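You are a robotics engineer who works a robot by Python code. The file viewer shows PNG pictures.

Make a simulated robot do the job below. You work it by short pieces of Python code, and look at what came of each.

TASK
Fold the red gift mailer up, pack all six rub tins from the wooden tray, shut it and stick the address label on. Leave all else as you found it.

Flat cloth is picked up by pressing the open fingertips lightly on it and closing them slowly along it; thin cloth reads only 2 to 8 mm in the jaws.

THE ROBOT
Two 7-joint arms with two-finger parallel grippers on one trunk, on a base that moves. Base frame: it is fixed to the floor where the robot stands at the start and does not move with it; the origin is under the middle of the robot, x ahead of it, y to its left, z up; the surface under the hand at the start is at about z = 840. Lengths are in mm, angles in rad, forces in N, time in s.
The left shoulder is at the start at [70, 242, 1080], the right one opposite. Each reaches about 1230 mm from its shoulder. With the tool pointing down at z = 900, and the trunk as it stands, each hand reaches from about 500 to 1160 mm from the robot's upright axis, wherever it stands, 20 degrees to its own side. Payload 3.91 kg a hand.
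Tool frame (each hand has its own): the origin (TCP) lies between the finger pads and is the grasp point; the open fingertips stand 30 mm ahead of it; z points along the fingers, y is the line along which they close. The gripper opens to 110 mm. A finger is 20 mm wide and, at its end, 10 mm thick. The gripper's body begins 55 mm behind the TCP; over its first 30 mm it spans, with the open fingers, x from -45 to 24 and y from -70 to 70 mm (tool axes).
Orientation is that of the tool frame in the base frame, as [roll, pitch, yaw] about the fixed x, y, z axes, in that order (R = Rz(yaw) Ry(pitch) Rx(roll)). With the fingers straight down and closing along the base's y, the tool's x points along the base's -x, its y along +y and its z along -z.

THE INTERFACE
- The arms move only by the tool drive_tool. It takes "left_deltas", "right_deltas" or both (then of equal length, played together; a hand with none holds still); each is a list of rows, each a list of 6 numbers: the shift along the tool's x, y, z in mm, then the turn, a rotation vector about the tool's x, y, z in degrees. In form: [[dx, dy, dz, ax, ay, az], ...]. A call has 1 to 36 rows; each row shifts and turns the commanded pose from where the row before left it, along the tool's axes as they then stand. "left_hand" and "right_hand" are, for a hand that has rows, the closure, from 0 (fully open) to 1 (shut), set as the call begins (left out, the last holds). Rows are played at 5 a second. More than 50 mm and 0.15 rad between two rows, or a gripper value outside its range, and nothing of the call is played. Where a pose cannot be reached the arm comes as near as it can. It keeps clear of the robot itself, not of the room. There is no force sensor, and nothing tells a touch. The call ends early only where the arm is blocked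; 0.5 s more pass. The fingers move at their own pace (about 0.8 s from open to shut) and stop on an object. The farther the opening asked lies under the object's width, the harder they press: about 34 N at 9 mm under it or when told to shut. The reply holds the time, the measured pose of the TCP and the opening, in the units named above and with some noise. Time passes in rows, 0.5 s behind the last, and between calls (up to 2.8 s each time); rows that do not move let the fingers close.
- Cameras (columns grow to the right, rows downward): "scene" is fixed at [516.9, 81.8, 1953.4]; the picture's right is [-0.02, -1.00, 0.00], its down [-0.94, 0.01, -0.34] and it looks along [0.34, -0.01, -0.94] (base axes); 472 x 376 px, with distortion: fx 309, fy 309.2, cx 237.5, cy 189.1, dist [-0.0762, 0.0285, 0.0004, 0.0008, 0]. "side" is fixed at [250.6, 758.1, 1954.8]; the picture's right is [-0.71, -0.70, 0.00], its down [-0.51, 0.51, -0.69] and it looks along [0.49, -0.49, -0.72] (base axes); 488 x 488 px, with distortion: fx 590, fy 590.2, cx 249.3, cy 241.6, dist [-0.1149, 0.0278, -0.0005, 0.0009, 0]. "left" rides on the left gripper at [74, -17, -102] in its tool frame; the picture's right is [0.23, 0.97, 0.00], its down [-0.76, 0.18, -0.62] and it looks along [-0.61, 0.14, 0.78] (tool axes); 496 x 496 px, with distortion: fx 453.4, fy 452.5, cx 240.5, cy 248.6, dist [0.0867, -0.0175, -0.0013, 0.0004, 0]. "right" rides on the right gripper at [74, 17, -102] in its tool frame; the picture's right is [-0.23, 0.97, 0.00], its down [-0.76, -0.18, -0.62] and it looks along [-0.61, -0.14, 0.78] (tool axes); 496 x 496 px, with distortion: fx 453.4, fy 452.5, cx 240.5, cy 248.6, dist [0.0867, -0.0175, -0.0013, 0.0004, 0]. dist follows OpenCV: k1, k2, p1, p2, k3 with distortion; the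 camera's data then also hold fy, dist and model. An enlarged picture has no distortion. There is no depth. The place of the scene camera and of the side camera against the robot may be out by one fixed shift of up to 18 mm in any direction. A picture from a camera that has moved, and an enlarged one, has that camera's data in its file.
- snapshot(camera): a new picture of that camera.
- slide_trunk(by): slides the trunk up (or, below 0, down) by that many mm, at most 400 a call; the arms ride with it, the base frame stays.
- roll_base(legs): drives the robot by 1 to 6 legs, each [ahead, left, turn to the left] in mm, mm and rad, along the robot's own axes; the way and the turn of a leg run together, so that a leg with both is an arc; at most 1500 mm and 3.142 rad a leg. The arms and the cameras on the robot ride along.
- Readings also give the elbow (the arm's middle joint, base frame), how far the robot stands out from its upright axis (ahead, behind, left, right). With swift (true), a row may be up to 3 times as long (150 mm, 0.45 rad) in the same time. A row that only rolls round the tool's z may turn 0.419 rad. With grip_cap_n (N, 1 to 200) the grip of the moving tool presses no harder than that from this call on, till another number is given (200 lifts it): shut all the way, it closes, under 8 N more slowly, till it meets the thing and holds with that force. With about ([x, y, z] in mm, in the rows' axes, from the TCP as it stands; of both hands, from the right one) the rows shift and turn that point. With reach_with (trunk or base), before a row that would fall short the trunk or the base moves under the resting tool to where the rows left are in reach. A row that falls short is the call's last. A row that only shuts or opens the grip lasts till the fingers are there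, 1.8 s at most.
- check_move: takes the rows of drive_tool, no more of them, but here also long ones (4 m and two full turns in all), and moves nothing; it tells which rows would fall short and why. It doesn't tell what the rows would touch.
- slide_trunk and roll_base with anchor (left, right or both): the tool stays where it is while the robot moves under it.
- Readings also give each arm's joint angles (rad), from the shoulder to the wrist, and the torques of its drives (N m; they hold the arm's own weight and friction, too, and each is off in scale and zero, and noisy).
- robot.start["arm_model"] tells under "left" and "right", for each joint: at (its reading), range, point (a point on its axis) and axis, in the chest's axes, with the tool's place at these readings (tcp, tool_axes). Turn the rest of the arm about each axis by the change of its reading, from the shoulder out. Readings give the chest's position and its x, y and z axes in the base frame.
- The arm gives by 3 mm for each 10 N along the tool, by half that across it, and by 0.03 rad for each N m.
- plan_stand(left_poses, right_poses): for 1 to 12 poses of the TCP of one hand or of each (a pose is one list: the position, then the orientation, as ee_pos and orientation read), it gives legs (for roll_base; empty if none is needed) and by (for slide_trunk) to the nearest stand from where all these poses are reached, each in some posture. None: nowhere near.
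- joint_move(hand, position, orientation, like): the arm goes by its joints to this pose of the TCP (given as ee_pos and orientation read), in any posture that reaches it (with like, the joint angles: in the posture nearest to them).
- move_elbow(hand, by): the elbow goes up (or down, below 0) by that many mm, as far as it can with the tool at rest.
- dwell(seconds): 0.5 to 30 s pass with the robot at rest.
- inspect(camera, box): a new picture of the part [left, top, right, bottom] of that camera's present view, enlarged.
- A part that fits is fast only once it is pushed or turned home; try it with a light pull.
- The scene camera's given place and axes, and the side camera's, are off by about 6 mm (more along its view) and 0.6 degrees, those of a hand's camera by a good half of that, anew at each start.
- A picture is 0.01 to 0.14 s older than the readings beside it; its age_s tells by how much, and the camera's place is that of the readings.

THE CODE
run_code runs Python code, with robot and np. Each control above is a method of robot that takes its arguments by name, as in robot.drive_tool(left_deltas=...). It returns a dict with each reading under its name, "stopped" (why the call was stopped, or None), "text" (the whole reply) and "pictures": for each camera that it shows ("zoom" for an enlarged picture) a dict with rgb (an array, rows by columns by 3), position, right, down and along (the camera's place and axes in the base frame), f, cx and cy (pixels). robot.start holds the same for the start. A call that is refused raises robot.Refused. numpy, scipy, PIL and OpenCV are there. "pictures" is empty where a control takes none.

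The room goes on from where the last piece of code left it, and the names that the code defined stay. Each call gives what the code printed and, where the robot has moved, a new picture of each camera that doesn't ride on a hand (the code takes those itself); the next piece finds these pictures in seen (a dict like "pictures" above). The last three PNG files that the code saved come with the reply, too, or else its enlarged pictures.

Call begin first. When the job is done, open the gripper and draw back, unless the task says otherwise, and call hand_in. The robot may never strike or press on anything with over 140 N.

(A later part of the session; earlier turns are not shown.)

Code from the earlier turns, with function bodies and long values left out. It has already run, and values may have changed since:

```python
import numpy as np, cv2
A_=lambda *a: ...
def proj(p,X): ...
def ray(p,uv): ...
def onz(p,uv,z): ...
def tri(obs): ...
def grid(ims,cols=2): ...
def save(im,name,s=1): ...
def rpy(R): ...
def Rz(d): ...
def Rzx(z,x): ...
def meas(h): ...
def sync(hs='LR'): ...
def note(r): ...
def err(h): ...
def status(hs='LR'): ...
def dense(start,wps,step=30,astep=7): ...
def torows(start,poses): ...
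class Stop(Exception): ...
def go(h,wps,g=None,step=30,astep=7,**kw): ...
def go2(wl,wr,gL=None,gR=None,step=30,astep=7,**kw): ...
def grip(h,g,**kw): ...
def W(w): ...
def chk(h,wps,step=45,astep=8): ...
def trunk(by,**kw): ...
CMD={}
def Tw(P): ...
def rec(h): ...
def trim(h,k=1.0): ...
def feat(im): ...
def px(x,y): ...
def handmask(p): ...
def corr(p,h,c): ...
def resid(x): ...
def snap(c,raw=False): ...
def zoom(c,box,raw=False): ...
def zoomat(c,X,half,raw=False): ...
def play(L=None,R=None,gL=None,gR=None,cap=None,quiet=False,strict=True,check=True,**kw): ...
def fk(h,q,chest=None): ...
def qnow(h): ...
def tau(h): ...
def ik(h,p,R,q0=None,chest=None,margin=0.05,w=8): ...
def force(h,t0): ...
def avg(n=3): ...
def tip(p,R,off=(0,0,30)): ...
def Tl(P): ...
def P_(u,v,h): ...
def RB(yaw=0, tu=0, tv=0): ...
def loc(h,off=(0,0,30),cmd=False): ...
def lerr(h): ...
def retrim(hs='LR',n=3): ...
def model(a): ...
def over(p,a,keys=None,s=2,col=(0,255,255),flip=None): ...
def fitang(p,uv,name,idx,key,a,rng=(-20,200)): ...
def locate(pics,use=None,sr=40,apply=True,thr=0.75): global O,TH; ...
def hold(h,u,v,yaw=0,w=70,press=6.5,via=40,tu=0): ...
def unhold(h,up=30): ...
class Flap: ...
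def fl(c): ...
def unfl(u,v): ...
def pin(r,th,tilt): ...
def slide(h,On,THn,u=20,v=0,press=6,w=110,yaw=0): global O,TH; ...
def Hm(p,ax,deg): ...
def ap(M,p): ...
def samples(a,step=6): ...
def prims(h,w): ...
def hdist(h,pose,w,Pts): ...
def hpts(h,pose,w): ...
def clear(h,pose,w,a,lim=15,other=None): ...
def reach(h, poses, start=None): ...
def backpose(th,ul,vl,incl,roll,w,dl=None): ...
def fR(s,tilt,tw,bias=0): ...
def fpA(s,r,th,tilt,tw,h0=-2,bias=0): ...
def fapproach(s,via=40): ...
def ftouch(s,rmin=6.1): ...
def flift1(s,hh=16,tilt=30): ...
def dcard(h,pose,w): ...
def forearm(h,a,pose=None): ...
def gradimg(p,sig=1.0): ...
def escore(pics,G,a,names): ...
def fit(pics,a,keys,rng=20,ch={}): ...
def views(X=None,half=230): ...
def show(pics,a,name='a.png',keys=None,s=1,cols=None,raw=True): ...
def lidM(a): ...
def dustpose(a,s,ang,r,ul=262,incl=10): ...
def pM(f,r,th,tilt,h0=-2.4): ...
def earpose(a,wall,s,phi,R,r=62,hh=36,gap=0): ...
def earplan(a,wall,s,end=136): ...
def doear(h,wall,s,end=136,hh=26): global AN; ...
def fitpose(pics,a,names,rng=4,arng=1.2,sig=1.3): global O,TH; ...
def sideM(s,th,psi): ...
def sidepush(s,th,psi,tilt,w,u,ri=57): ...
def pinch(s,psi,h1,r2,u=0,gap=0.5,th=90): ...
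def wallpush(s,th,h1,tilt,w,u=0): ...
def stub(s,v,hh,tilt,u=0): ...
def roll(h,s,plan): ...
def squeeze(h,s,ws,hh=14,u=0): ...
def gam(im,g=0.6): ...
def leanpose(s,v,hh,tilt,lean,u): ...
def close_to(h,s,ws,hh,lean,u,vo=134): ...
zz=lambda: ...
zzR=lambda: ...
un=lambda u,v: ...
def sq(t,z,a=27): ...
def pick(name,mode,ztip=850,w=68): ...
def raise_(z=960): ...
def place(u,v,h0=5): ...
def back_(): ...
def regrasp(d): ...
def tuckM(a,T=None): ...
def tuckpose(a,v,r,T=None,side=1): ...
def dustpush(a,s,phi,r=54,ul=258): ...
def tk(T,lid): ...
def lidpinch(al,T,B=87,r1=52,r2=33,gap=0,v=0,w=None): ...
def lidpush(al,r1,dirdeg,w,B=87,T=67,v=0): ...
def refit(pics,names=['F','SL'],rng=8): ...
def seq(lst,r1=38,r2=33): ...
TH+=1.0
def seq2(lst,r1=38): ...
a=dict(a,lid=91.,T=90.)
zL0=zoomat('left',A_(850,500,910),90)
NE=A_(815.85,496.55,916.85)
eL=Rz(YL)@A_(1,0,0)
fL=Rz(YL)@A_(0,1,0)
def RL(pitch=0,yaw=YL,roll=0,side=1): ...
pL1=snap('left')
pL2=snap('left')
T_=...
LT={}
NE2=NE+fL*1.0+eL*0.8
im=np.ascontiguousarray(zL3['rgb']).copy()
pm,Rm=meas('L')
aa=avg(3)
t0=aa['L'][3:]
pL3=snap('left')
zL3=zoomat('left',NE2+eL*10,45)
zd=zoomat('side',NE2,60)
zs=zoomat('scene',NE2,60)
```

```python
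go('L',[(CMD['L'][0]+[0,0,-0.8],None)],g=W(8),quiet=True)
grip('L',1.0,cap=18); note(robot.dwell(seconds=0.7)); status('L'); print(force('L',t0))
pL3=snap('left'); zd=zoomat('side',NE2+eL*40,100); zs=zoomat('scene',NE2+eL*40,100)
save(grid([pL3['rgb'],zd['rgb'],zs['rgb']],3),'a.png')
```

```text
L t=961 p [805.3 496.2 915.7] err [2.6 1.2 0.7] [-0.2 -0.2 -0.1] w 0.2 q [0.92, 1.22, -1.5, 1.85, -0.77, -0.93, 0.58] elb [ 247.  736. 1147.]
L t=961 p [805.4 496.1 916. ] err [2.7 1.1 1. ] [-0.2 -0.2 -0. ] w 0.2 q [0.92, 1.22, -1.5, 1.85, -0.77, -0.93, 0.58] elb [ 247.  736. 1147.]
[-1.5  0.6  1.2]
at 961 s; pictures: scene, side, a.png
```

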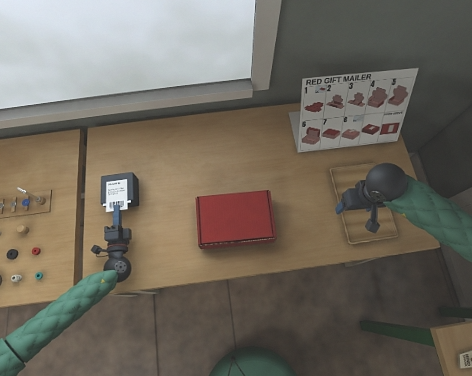

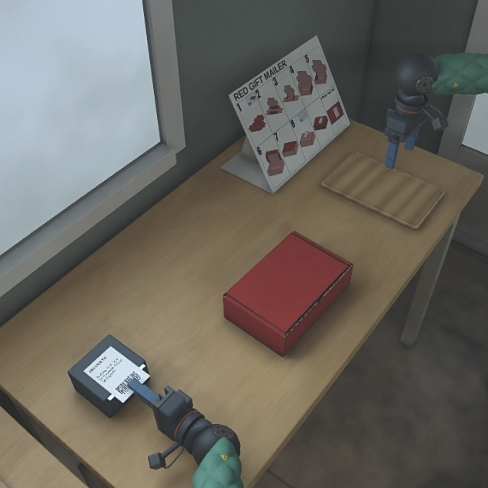

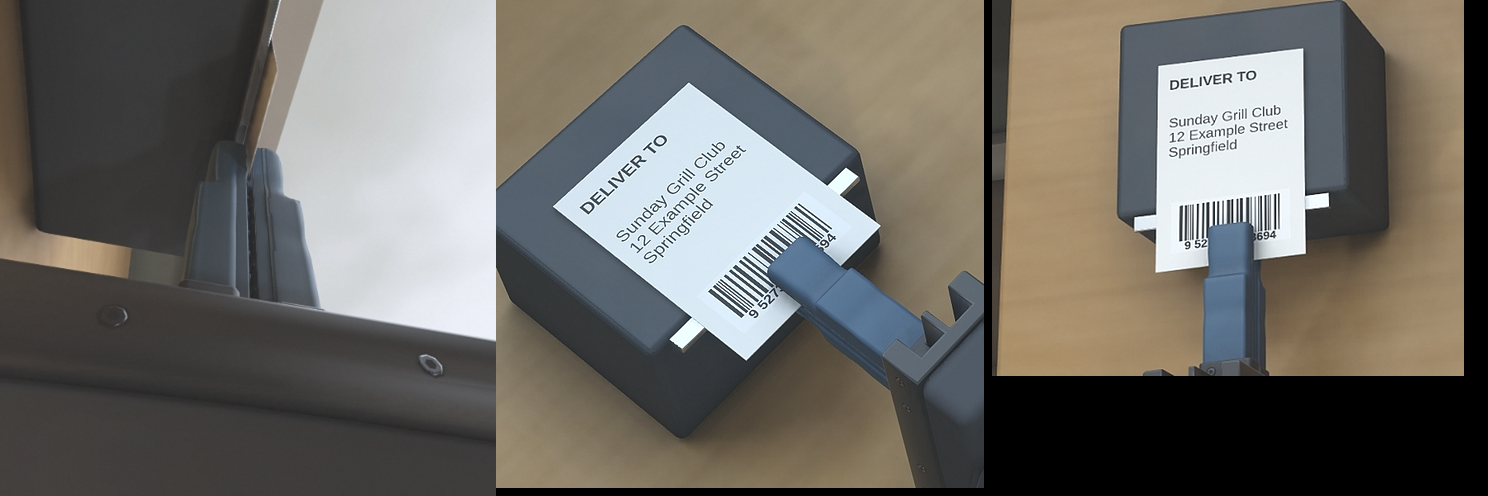

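```python
p0=CMD['L'][0].copy()
go('L',[(p0+[0,0,7]-eL*1.0,None,1.5)]); print(force('L',t0))
pL3=snap('left'); zd=zoomat('side',NE2+eL*40,100); zs=zoomat('scene',NE2+eL*40,100)
save(grid([pL3['rgb'],zd['rgb'],zs['rgb']],3),'a.png')
```

```text
L t=963 p [803.1 495.5 921.7] err [ 1.3  0.7 -0.3] [-0.2 -0.2 -0. ] w 0.2 q [0.93, 1.22, -1.5, 1.86, -0.76, -0.92, 0.58] elb [ 248.  736. 1155.]
[-0.9  0.3  0.4]
at 963 s; pictures: scene, side, a.png
```

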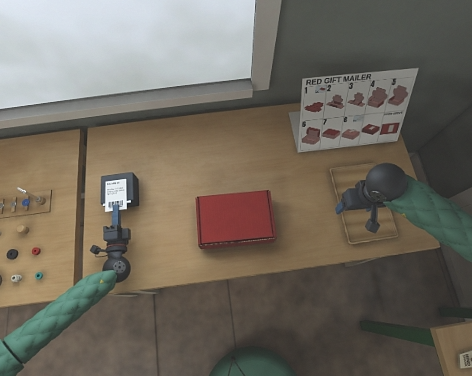

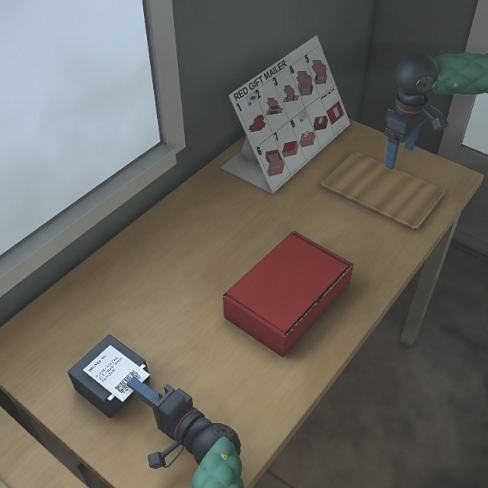

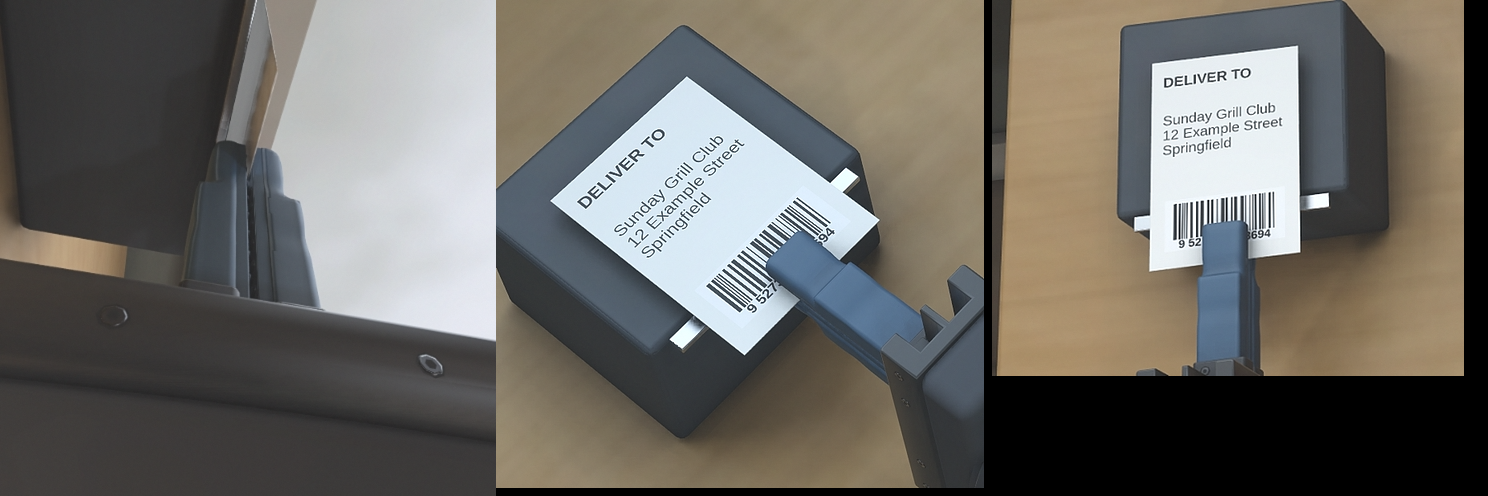

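```python
go('L',[(p0+[0,0,70]-eL*10,None,10)]); note(robot.dwell(seconds=0.5))
zd=zoomat('side',NE2+eL*40+[0,0,70],100); zs=zoomat('scene',NE2+eL*40+[0,0,70],100); pL3=snap('left')
pm,Rm=meas('L')
LC=np.array([[38,-0.3,11.5],[-38,-0.3,11.5],[-38,-0.3,124.7],[38,-0.3,124.7]])
def labover(p,h='L',LC=None):
    pm,Rm=meas(h); im=np.ascontiguousarray(p['rgb']).copy()
    for X in LC@Rm.T+pm:
        u,v=proj(p,X)[0]; cv2.circle(im,(int(round(u)),int(round(v))),3,(0,0,255),1)
    return im
save(grid([labover(x,LC=LC) for x in (pL3,zd,zs)],3),'a.png')
pb=views(half=190)
a=dict(a,lid=91.,B=89.,F=89.5)
fitpose(pb,a,['lid','F','SL','SR','B'],3,1)
show(pb,a,'b.png',keys=['lid','F','SL','SR'],s=1)
```

```text
L t=965 p [793.4 495.1 985.4] err [0.6 1.3 0.4] [-0.2 -0.2 -0. ] w 0.2 q [1.01, 1.29, -1.5, 1.96, -0.66, -0.91, 0.49] elb [ 226.  750. 1183.]
pose shift 2.6 -0.4 0.25 O [788.6  81.8   0. ] TH 4.73
at 965 s; pictures: scene, side, a.png, b.png
```

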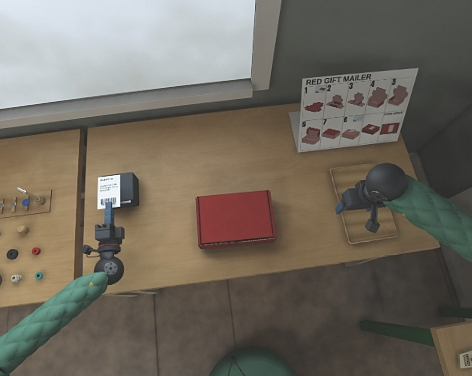

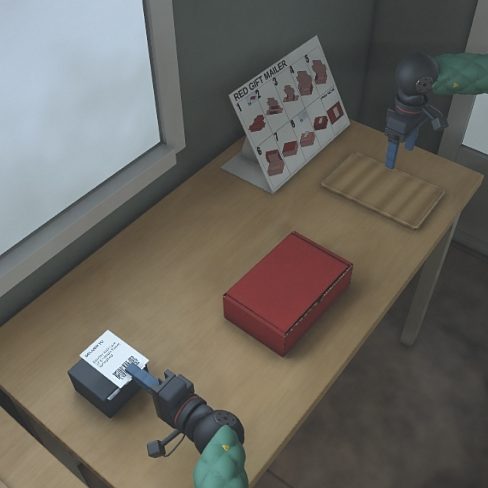

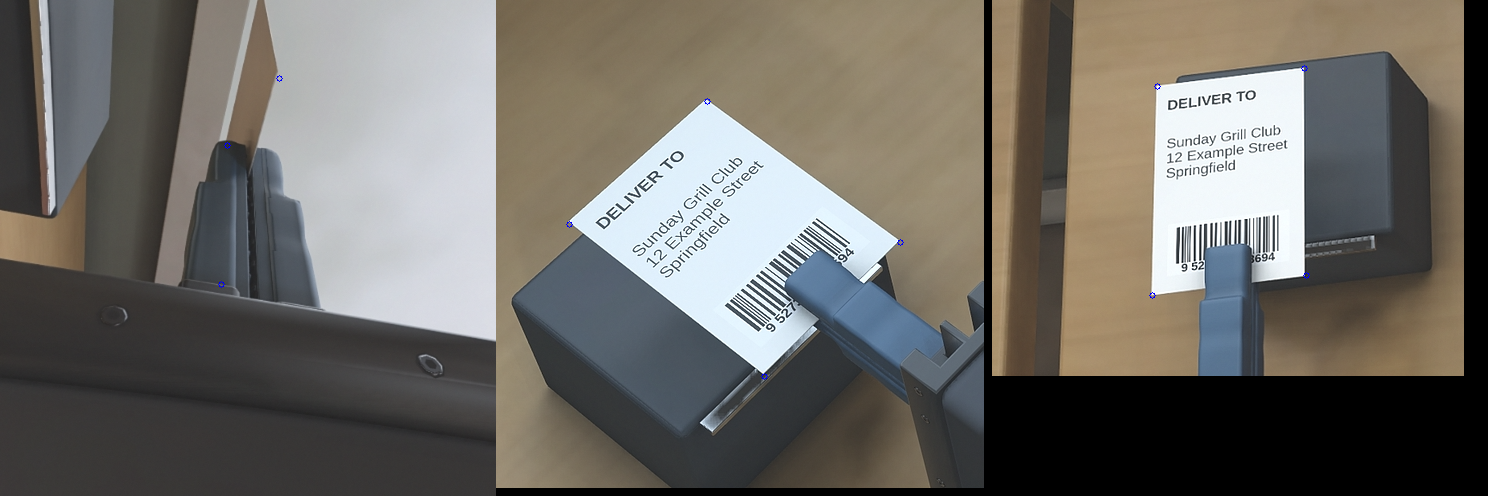

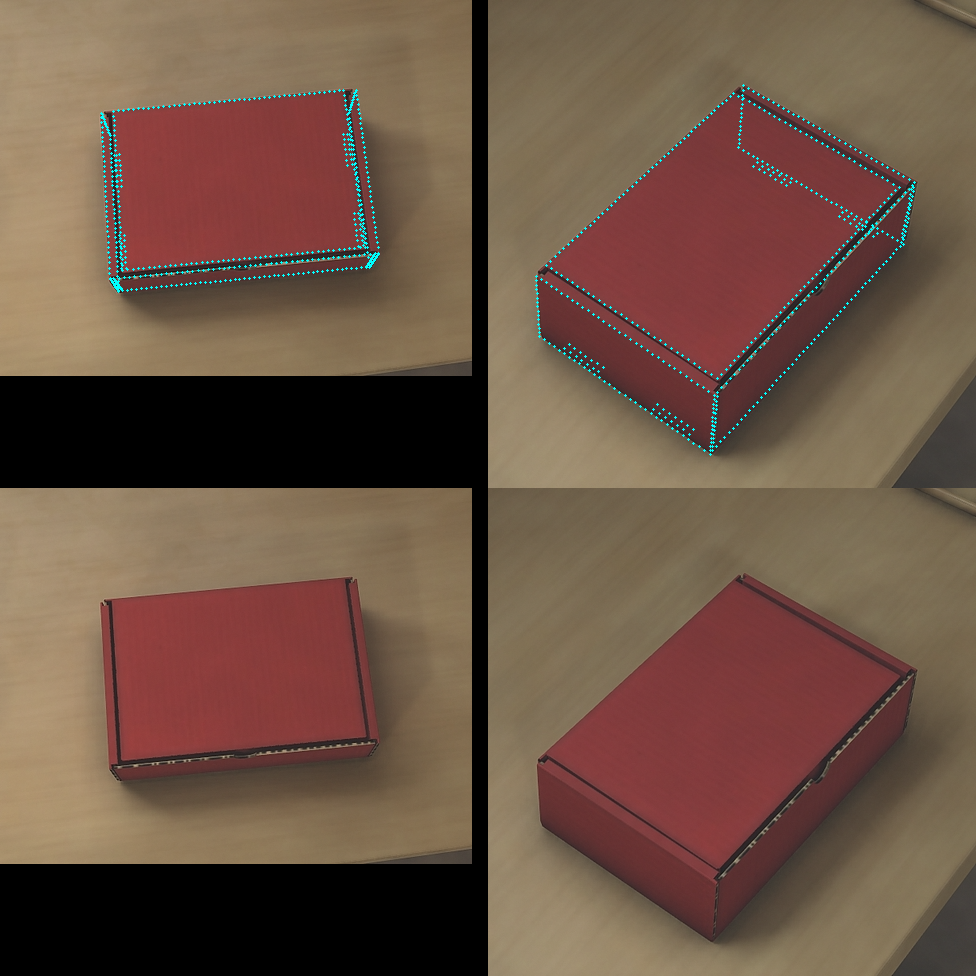

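```python
LC=np.array([[38,-0.3,12],[-38,-0.3,12],[-38,-0.3,125.2],[38,-0.3,125.2]])
FE=(0,0,125.2)
def labpose(u,v,h,pitch): return tip(P_(u,v,h),RL(pitch,TH),FE)
Lf=labpose(59,0,79.5,9)
print('L',clear('L',Lf,6,a,20))
for tu in (0,-8,-15):
    Rr=RB(0,tu,0); pR=tip(P_(-54.5-14*np.tan(np.radians(-tu)),0,84),Rr,(-10,0,30))
    print(tu,clear('R',pR,44,a,12,other=('L',Lf,8)), {k:round(v) for k,v in hdist('R',pR,44,hpts('L',Lf,8)).items()})
go('L',[(A_(770,330,1000),RL(3,TH),25),labpose(59,0,120,9)+(25,),labpose(59,0,100,9)+(8,)],quiet=True)
retrim('L',2)
go('L',[labpose(59,0,92,9)+(4,)]); note(robot.dwell(seconds=0.5)); print(loc('L',FE))
pb=views(half=170); pL3=snap('left')
tg=[P_(2.5+du,dv,77.5) for du,dv in ((56.5,38),(56.5,-38),(-56.5,-38),(-56.5,38))]
def tov(p):
    im=labover(p,LC=LC)
    for X in tg:
        u,v=proj(p,X)[0]; cv2.drawMarker(im,(int(round(u)),int(round(v))),(0,255,0),cv2.MARKER_CROSS,7,1)
    return im
save(grid([tov(x) for x in pb+[pL3]],3),'a.png')
```

```text
L f-/F 11, f-/lid 3, f-/T 10
0 f+/lid 8, f-/lid 8, f+/T 8, f-/T 8, f-/OTHER 12 {'f+': 12, 'f-': 12, 'body': 22, 'hous': 41, 'cam': 21, 'brk': 50, 'ball': 86, 'neck': 51}
-8 f+/lid 8, f-/lid 8, f+/T 11, f-/T 11, f+/OTHER 12 {'f+': 12, 'f-': 12, 'body': 33, 'hous': 52, 'cam': 37, 'brk': 62, 'ball': 97, 'neck': 62}
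-15 f+/lid 8, f-/lid 8, f-/OTHER 12 {'f+': 12, 'f-': 12, 'body': 42, 'hous': 62, 'cam': 45, 'brk': 70, 'ball': 107, 'neck': 72}
trim {'L': array([2.6, 0.2, 0.1])}
L t=972 p [722.1  77.7 954.7] err [-2.   1.2  0.5] [ 0.1 -0.4 -0. ] w 0.2 q [0.99, 0.68, -1.56, 2.13, -0.43, -1.54, 0.06] elb [ 444.  555. 1039.]
[57.2  1.3 93.6]
at 973 s; pictures: scene, side, a.png
```

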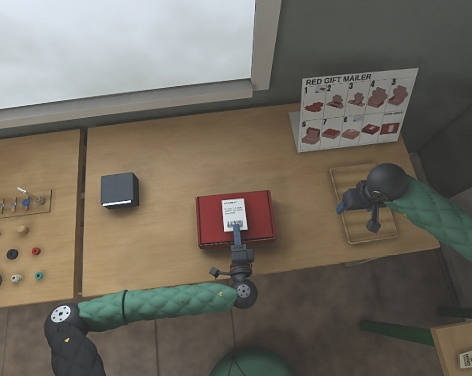

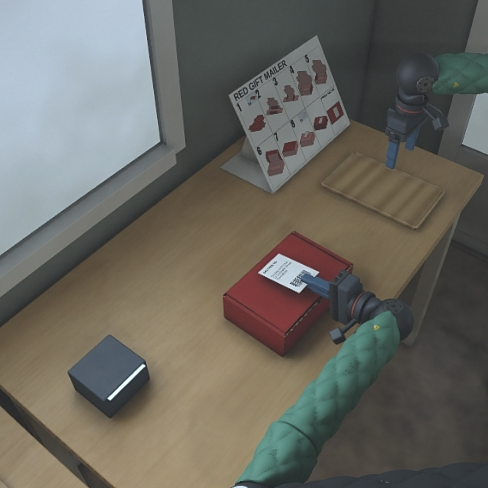

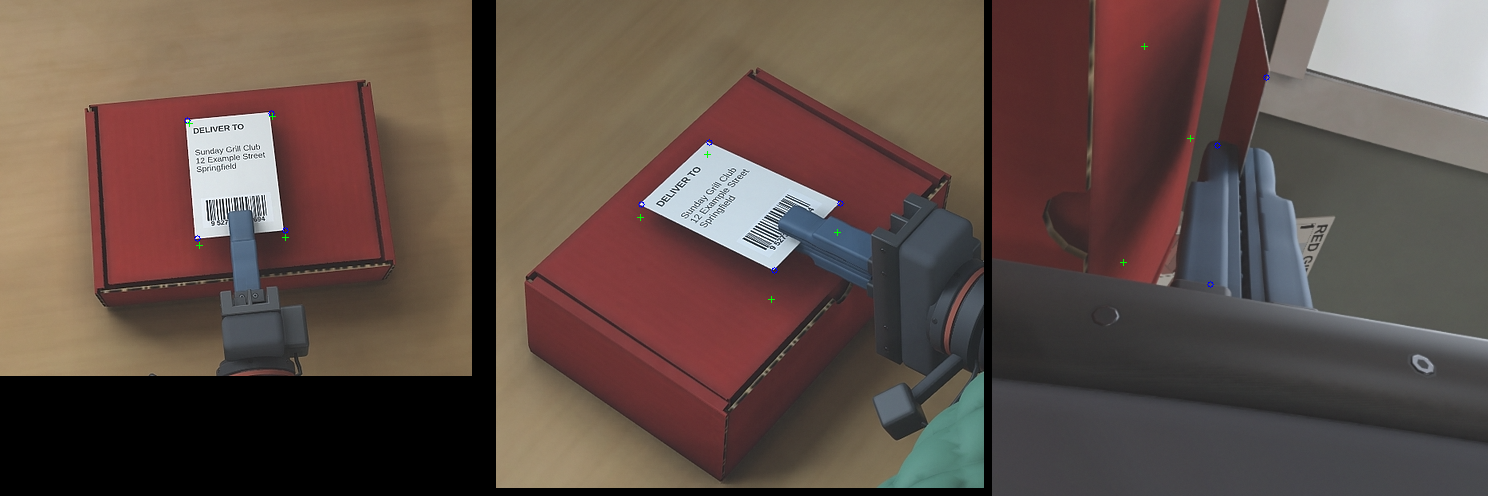

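```python
Rr=RB(0,-10,0); OFr=(-10,0,30)
go('R',[tip(P_(-60,-120,230),Rr,OFr),tip(P_(-62,0,190),Rr,OFr),tip(P_(-62,0,140),Rr,OFr)+(15,)],g=W(46),quiet=True)
retrim('R',2)
go('L',[labpose(60,-1.5,82,9)+(3,)],quiet=True); aa=avg(2); print(loc('L',FE),aa['L'][:3],loc('R',OFr)); t0L=aa['L'][3:]
pb=views(half=170); pL3=snap('left'); pR3=snap('right')
save(grid([tov(x) for x in pb+[pL3,pR3]],2),'a.png')
```

```text
trim {'R': array([ 0.1,  1.3, -1.4])}
[58.  -0.2 83.4] [-2.2  1.   0.4] [-61.8   1.2 138.6]
at 980 s; pictures: scene, side, a.png
```

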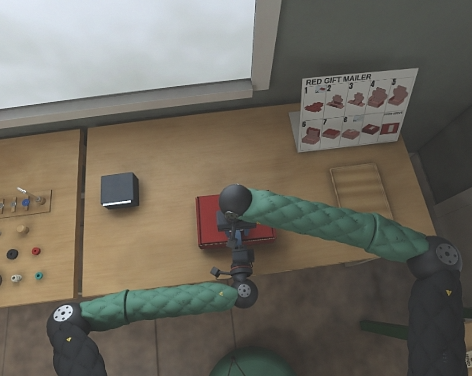

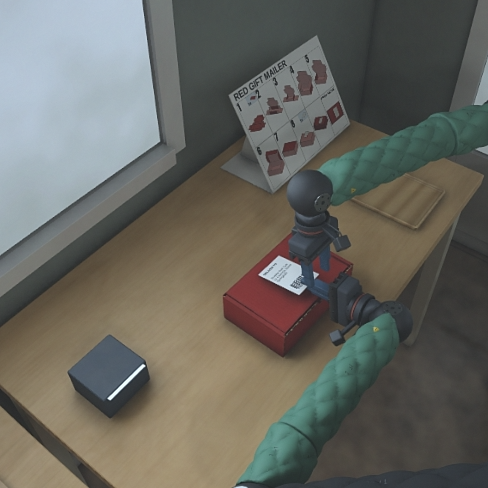

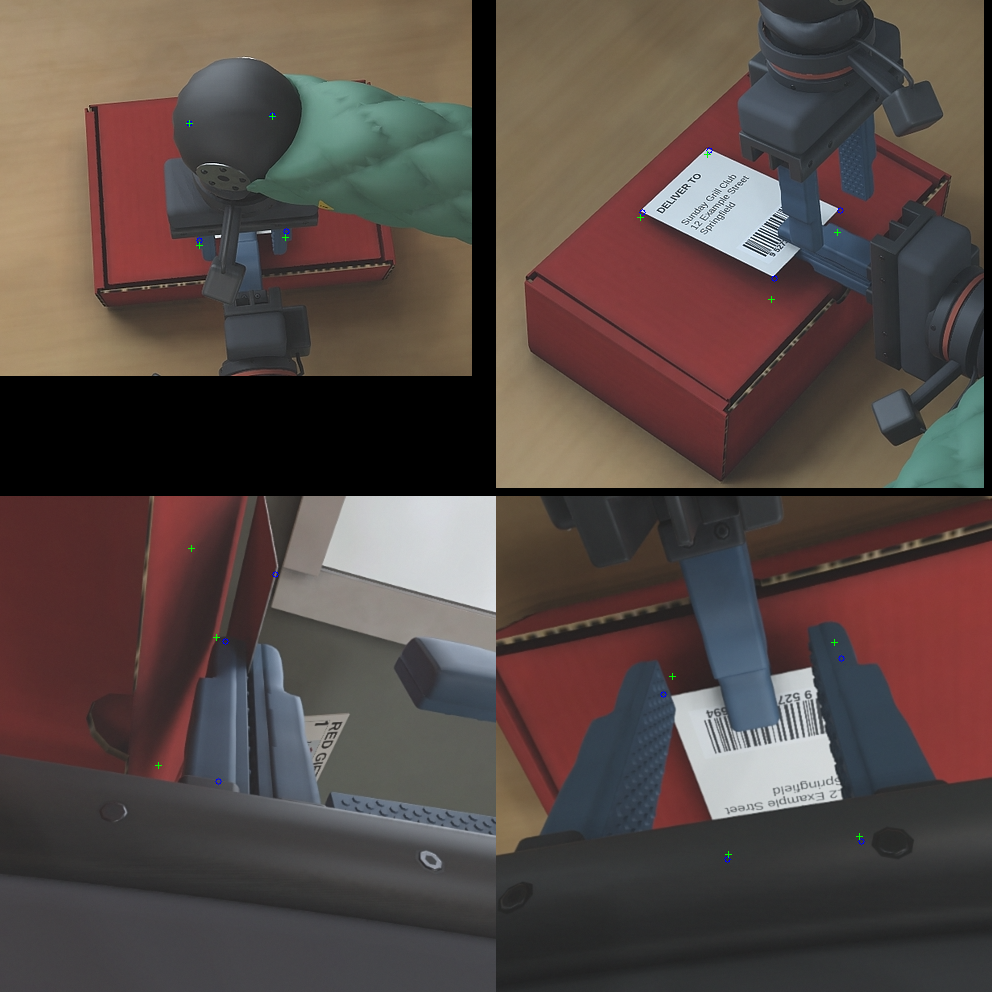

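```python
go('L',[labpose(60.5,-1.5,79.5,9)+(3,)],quiet=True)
go('R',[tip(P_(-66,-1,110),Rr,OFr)+(10,),tip(P_(-63,-1,86),Rr,OFr)+(5,)],quiet=True)
aa=avg(2); print('far',loc('L',FE),'near',loc('L',(0,0,12)),'R',loc('R',OFr),force('L',t0L))
zd=zoomat('side',P_(-20,0,90),100); pL3=snap('left'); pR3=snap('right')
save(grid([tov(x) for x in [zd,pL3,pR3]],3),'a.png')
```

```text
far [59.2 -1.2 81.7] near [-52.7  -1.3  98.5] R [-62.1  -1.2  86.2] [-1.5  0.7  0.5]
at 984 s; pictures: scene, side, a.png
```

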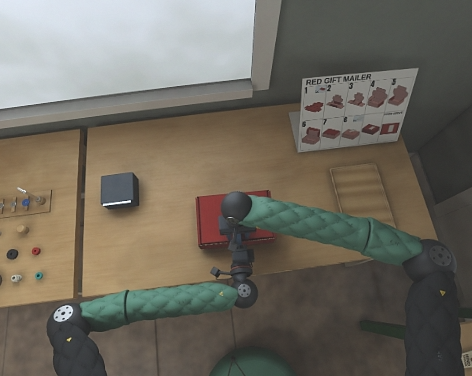

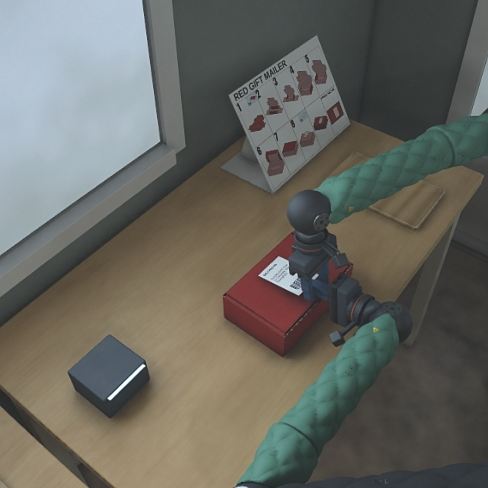

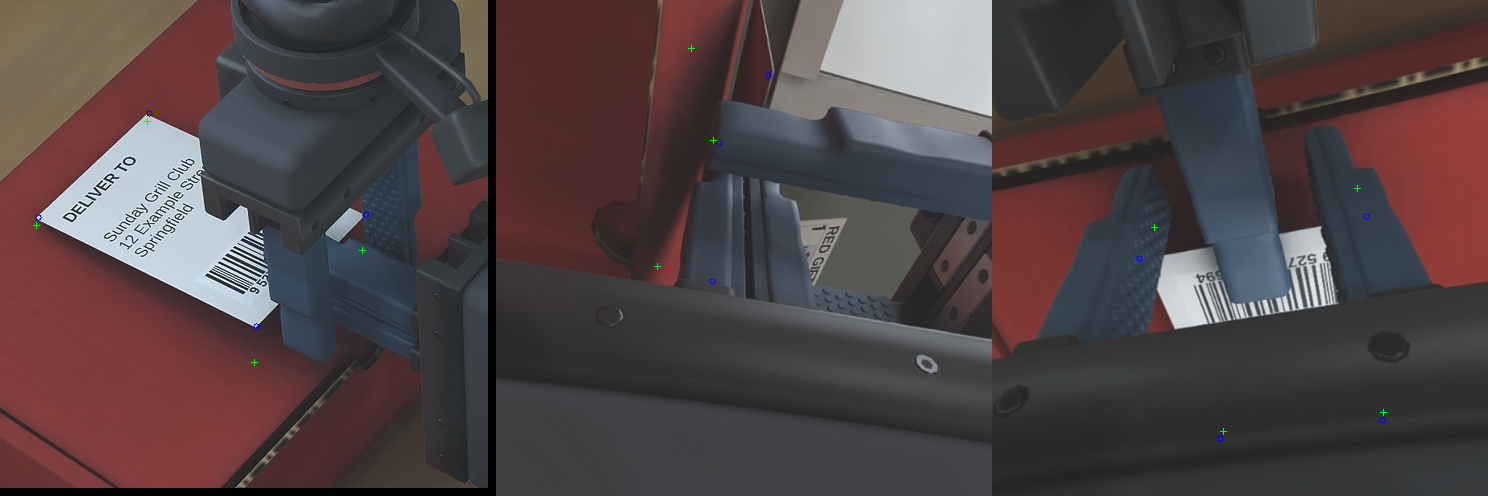

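```python
go('R',[tip(P_(-58,-1,83.5),Rr,OFr)+(2,)],quiet=True)
go('L',[labpose(60.5,-0.8,78.8,9)+(3,)],quiet=True)
aa=avg(1); print('far',loc('L',FE),'near',loc('L',(0,0,12)),'R',loc('R',OFr))
grip('L',W(6)); note(robot.dwell(seconds=0.7))
zd=zoomat('side',P_(-20,0,90),100); pL3=snap('left'); pR3=snap('right')
save(grid([tov(x) for x in [zd,pL3,pR3]],3),'a.png')
```

```text
far [59.3 -1.2 81.2] near [-52.6  -1.3  98. ] R [-57.8  -2.2  83.8]
L t=986 p [723.9  75.2 942.5] err [-1.8 -0.6  1.5] [-0.1 -0.3  0.1] w 6.6 q [0.98, 0.67, -1.57, 2.11, -0.45, -1.53, 0.07] elb [ 441.  549. 1032.]
at 987 s; pictures: scene, side, a.png
```

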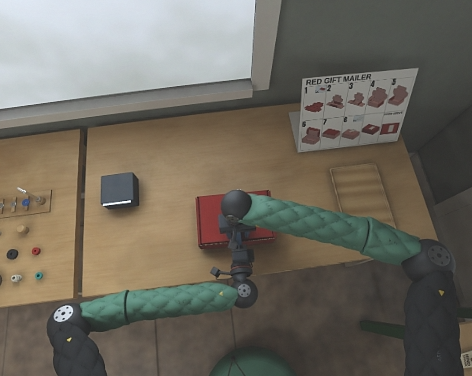

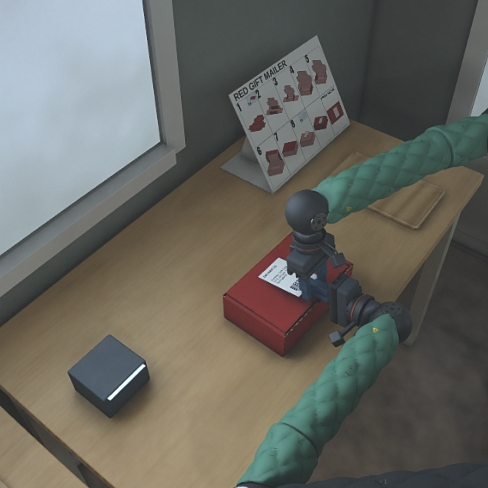

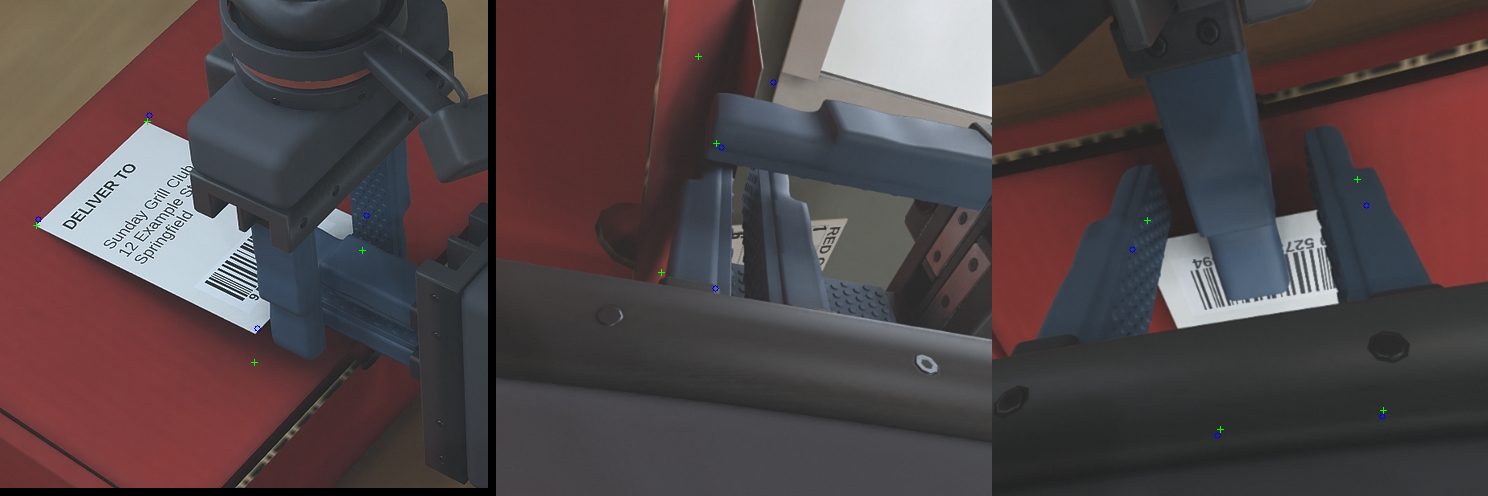

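```python
pL,RLc=CMD['L']; zt=RLc[:,2]
go('L',[(pL-zt*30+[0,0,-2],None,3)]); note(robot.dwell(seconds=0.7))
zd=zoomat('side',P_(-20,0,90),100); pL3=snap('left'); pR3=snap('right')
save(grid([tov(x) for x in [zd,pL3,pR3]],3),'a.png')
```

```text
L t=990 p [693.2  73.9 944.8] err [-3.   0.5  1.1] [-0.1 -0.3  0.1] w 6.6 q [0.97, 0.68, -1.58, 2.17, -0.47, -1.59, 0.06] elb [ 437.  548. 1028.]
at 990 s; pictures: scene, side, a.png
```

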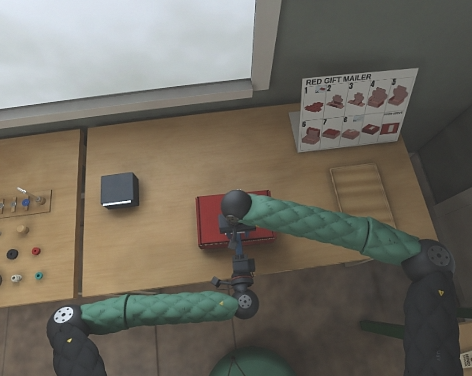

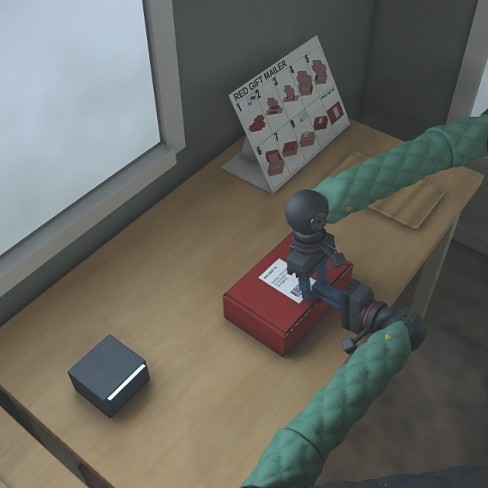

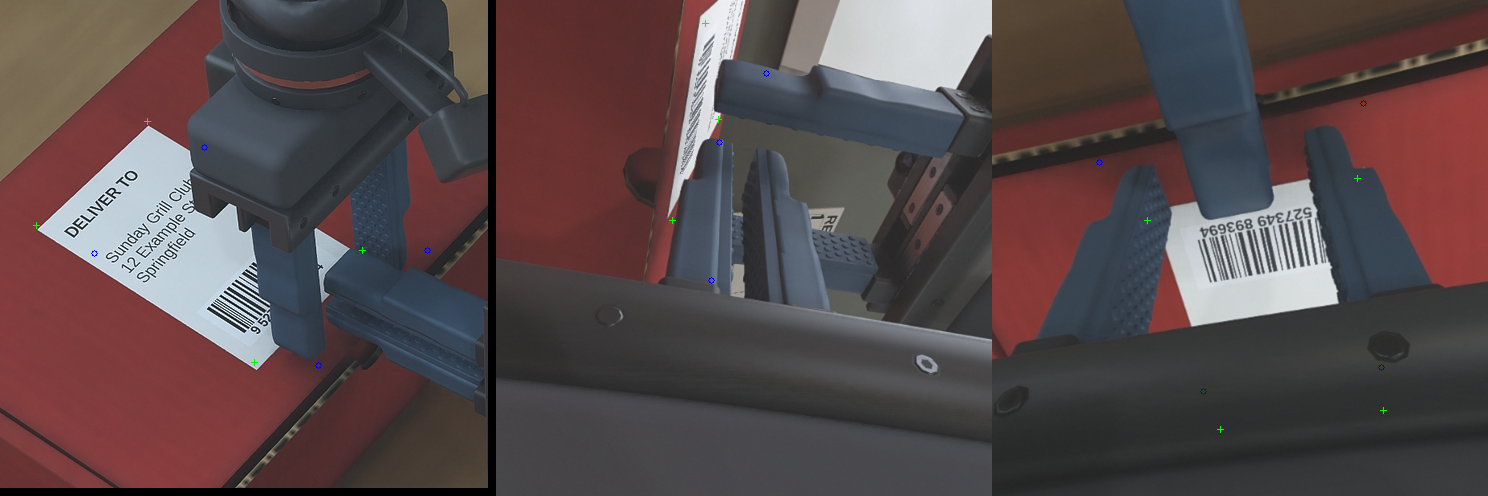

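```python
go('L',[(CMD['L'][0]-zt*45,None,10)],quiet=True)
Rv=RB(0,0,0)
go('R',[tip(P_(-60,-1,110),Rr,OFr)+(8,),tip(P_(2,0,100),Rv)+(15,)],quiet=True)
grip('R',W(14),quiet=True)
go('R',[tip(P_(2,0,86),Rv)+(4,)],quiet=True)
aa=retrim('R',3); t0=aa['R'][3:]
zA=zoomat('side',P_(-70,110,80),50); pA=snap('left')
def pressat(u,v,hs,fmax=6,R=None):
    for h in hs:
        go('R',[tip(P_(u,v,h),Rv)+(2,)],quiet=True); aa=avg(2)['R']
        J=fk('R',qnow('R'))[2][:3]/1000.; f=-np.linalg.lstsq(J.T,aa[3:]-t0,rcond=None)[0]
        print('h %.1f meas %.1f fz %.1f'%(h,h+aa[2],f[2]))
        if f[2]>fmax: break
    return h
hh=pressat(2,0,[81,79,78,77,76,75])
zB=zoomat('side',P_(-70,110,80),50); pB=snap('left')
save(grid([x['rgb'] for x in (zA,zB,pA,pB)],2),'a.png')
```

```text
trim {'R': array([ 1.1, -0.3, -0.2])}
h 81.0 meas 81.3 fz 2.4
h 79.0 meas 79.0 fz -0.7
h 78.0 meas 78.8 fz 1.0
h 77.0 meas 78.2 fz 0.1
h 76.0 meas 77.7 fz 2.2
h 75.0 meas 74.9 fz 4.7
at 1007 s; pictures: scene, side, a.png
```

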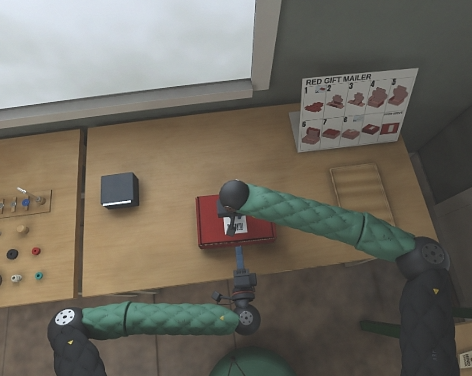

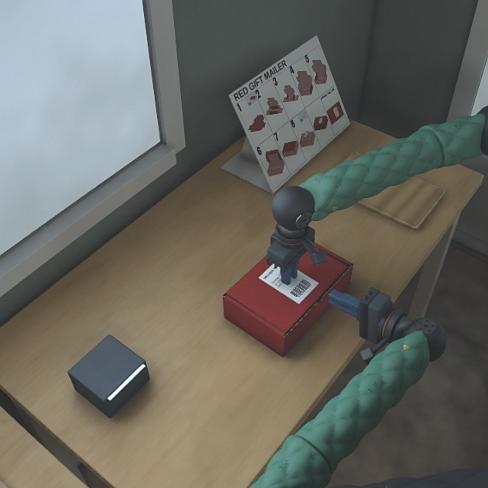

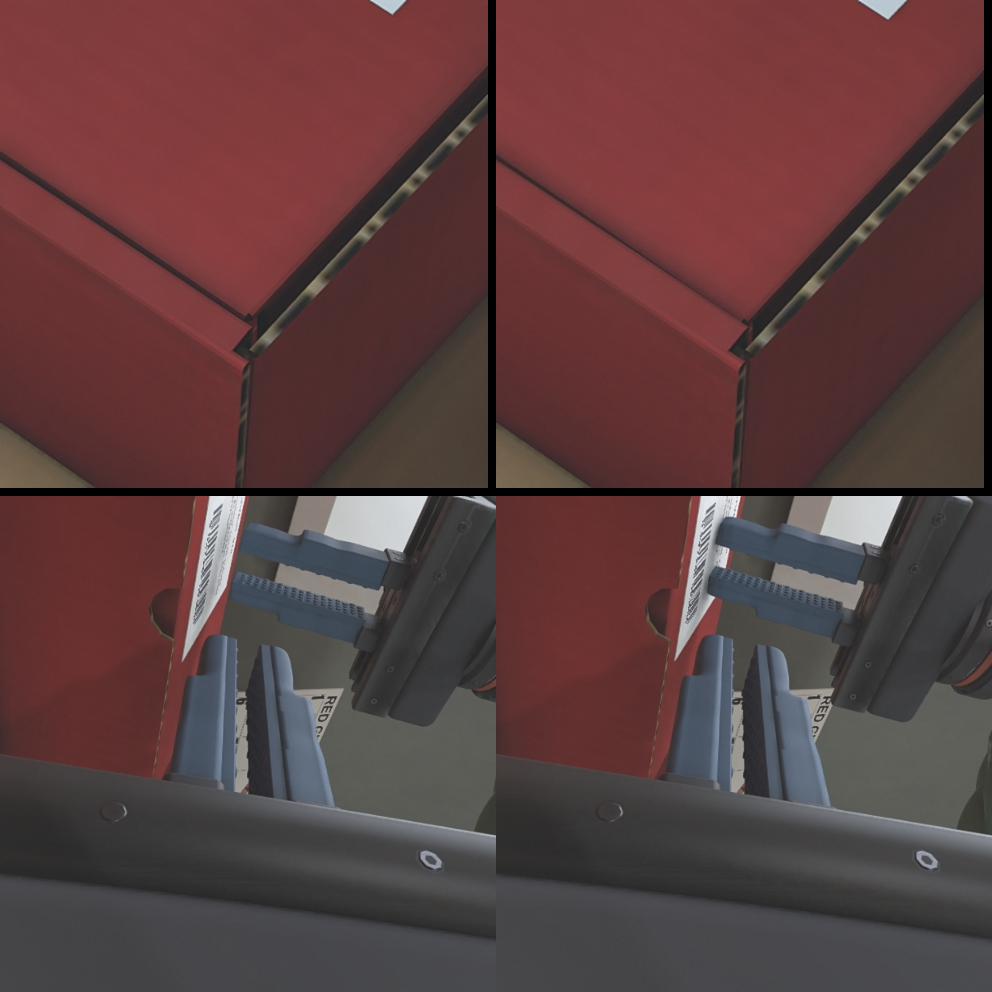

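```python
hh=pressat(2,0,[74.2,73.4,72.6],fmax=8)
zC=zoomat('side',P_(-70,110,80),50); pC=snap('left')
save(grid([x['rgb'] for x in (zB,zC,pB,pC)],2),'a.png')
```

```text
h 74.2 meas 74.9 fz 5.6
h 73.4 meas 74.8 fz 7.7
h 72.6 meas 74.8 fz 7.0
at 1011 s; pictures: scene, side, a.png
```

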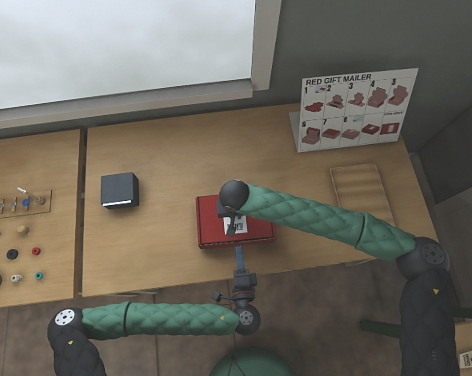

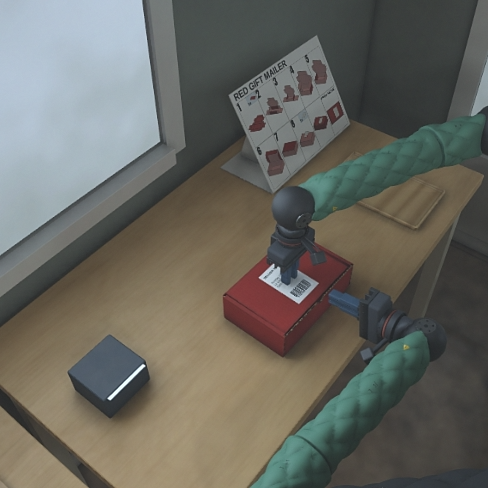

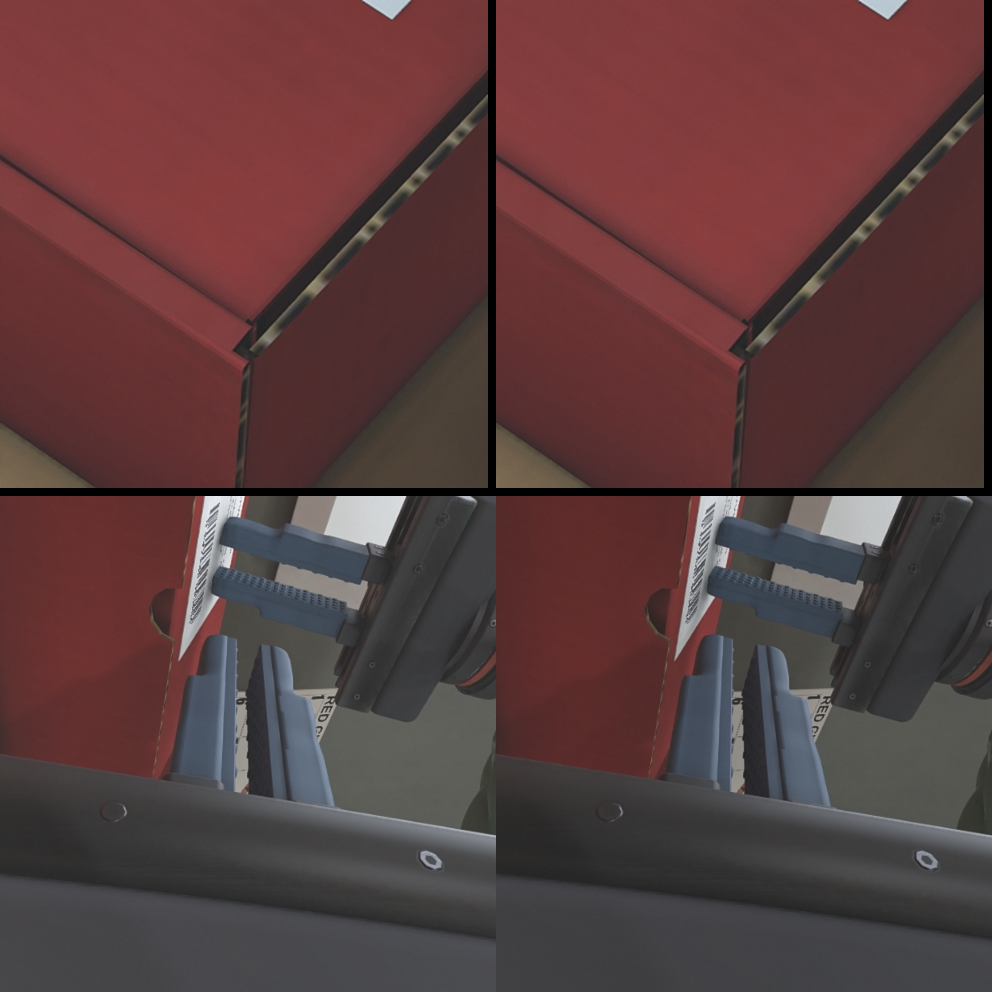

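```python
hh=pressat(2,0,[71.6,70.6],fmax=13); note(robot.dwell(seconds=1.5))
go('R',[tip(P_(2,0,86),Rv)+(4,)],quiet=True)
grip('R',W(44),quiet=True)
for u,hs in ((43,[76,73.5,72]),(2,[75,72.5,71.2]),(-41,[74.5,72,70.7])):
    go('R',[tip(P_(u,0,86),Rv)+(15,),tip(P_(u,0,80),Rv)+(3,)],quiet=True)
    print('u',u); pressat(u,0,hs,fmax=11)
    go('R',[tip(P_(u,0,86),Rv)+(4,)],quiet=True)
go('R',[tip(P_(-41,0,130),Rv)+(15,)],quiet=True)
zC=zoomat('side',P_(-70,110,80),50); pC=snap('left'); zd=zoomat('side',P_(0,0,60),170); pR3=snap('right')
save(grid([zC['rgb'],pC['rgb'],zd['rgb'],pR3['rgb']],2),'a.png')
```

```text
h 71.6 meas 74.8 fz 10.1
h 70.6 meas 74.7 fz 11.4
u 43
h 76.0 meas 77.3 fz 3.1
h 73.5 meas 77.0 fz 6.4
h 72.0 meas 76.9 fz 8.3
u 2
h 75.0 meas 75.7 fz 2.8
h 72.5 meas 75.5 fz 7.7
h 71.2 meas 75.4 fz 9.8
u -41
h 74.5 meas 75.2 fz 2.8
h 72.0 meas 74.7 fz 6.0
h 70.7 meas 74.5 fz 9.8
at 1040 s; pictures: scene, side, a.png
```

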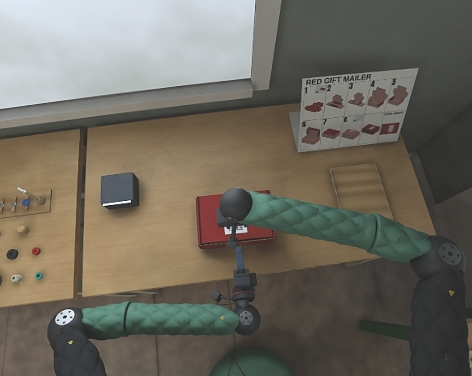

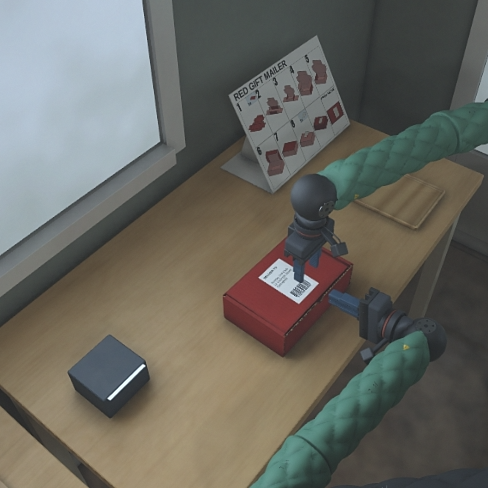

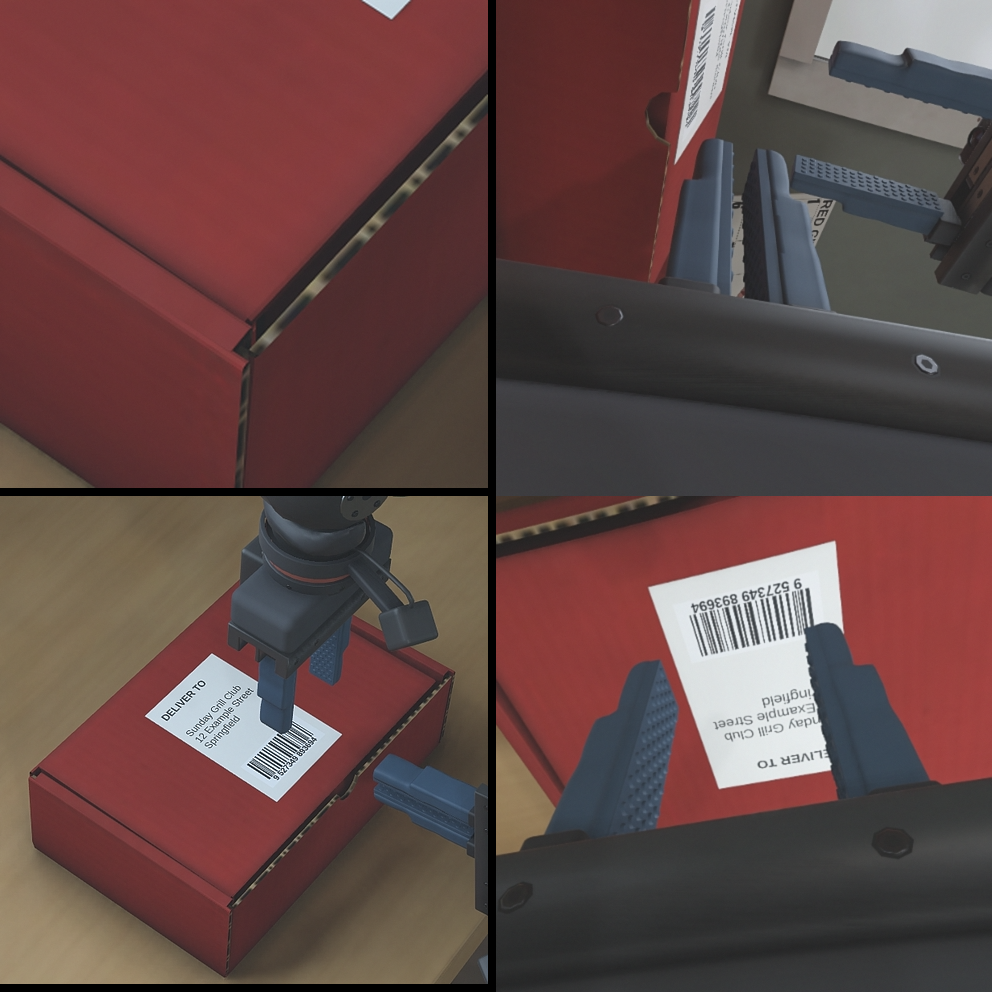

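```python
grip('R',W(14),quiet=True)
go('R',[tip(P_(-25,0,86),Rv)+(12,),tip(P_(-25,0,80),Rv)+(3,)],quiet=True)
box_=None
pS=snap('side'); uv=proj(pS,P_(35,75,77))[0]; box_=[uv[0]-45,uv[1]-45,uv[0]+45,uv[1]+45]
z0=zoom('side',box_)
pressat(-25,0,[76,75,74.2],fmax=2.5); hcur=loc('R',cmd=True)[2]
z1=zoom('side',box_); l0=loc('R')
go('R',[tip(P_(-20,0,hcur),Rv)+(1,)],quiet=True); note(robot.dwell(seconds=0.5)); print(l0,loc('R'),force('R',t0)@Rz(TH))
z2=zoom('side',box_)
go('R',[tip(P_(-20,0,90),Rv)+(4,)],quiet=True)
z3=zoom('side',box_)
d=lambda a,b:np.clip(128+3*(a['rgb'].astype(int)-b['rgb'].astype(int)),0,255).astype(np.uint8)
save(grid([z0['rgb'],z2['rgb'],d(z2,z1),d(z3,z0)],2),'a.png')
```

```text
h 76.0 meas 76.9 fz 2.7
[-25.6   0.5  76.9] [-19.5  -0.7  76.4] [ 0.1 -1.5  2.1]
at 1047 s; pictures: scene, side, a.png
```

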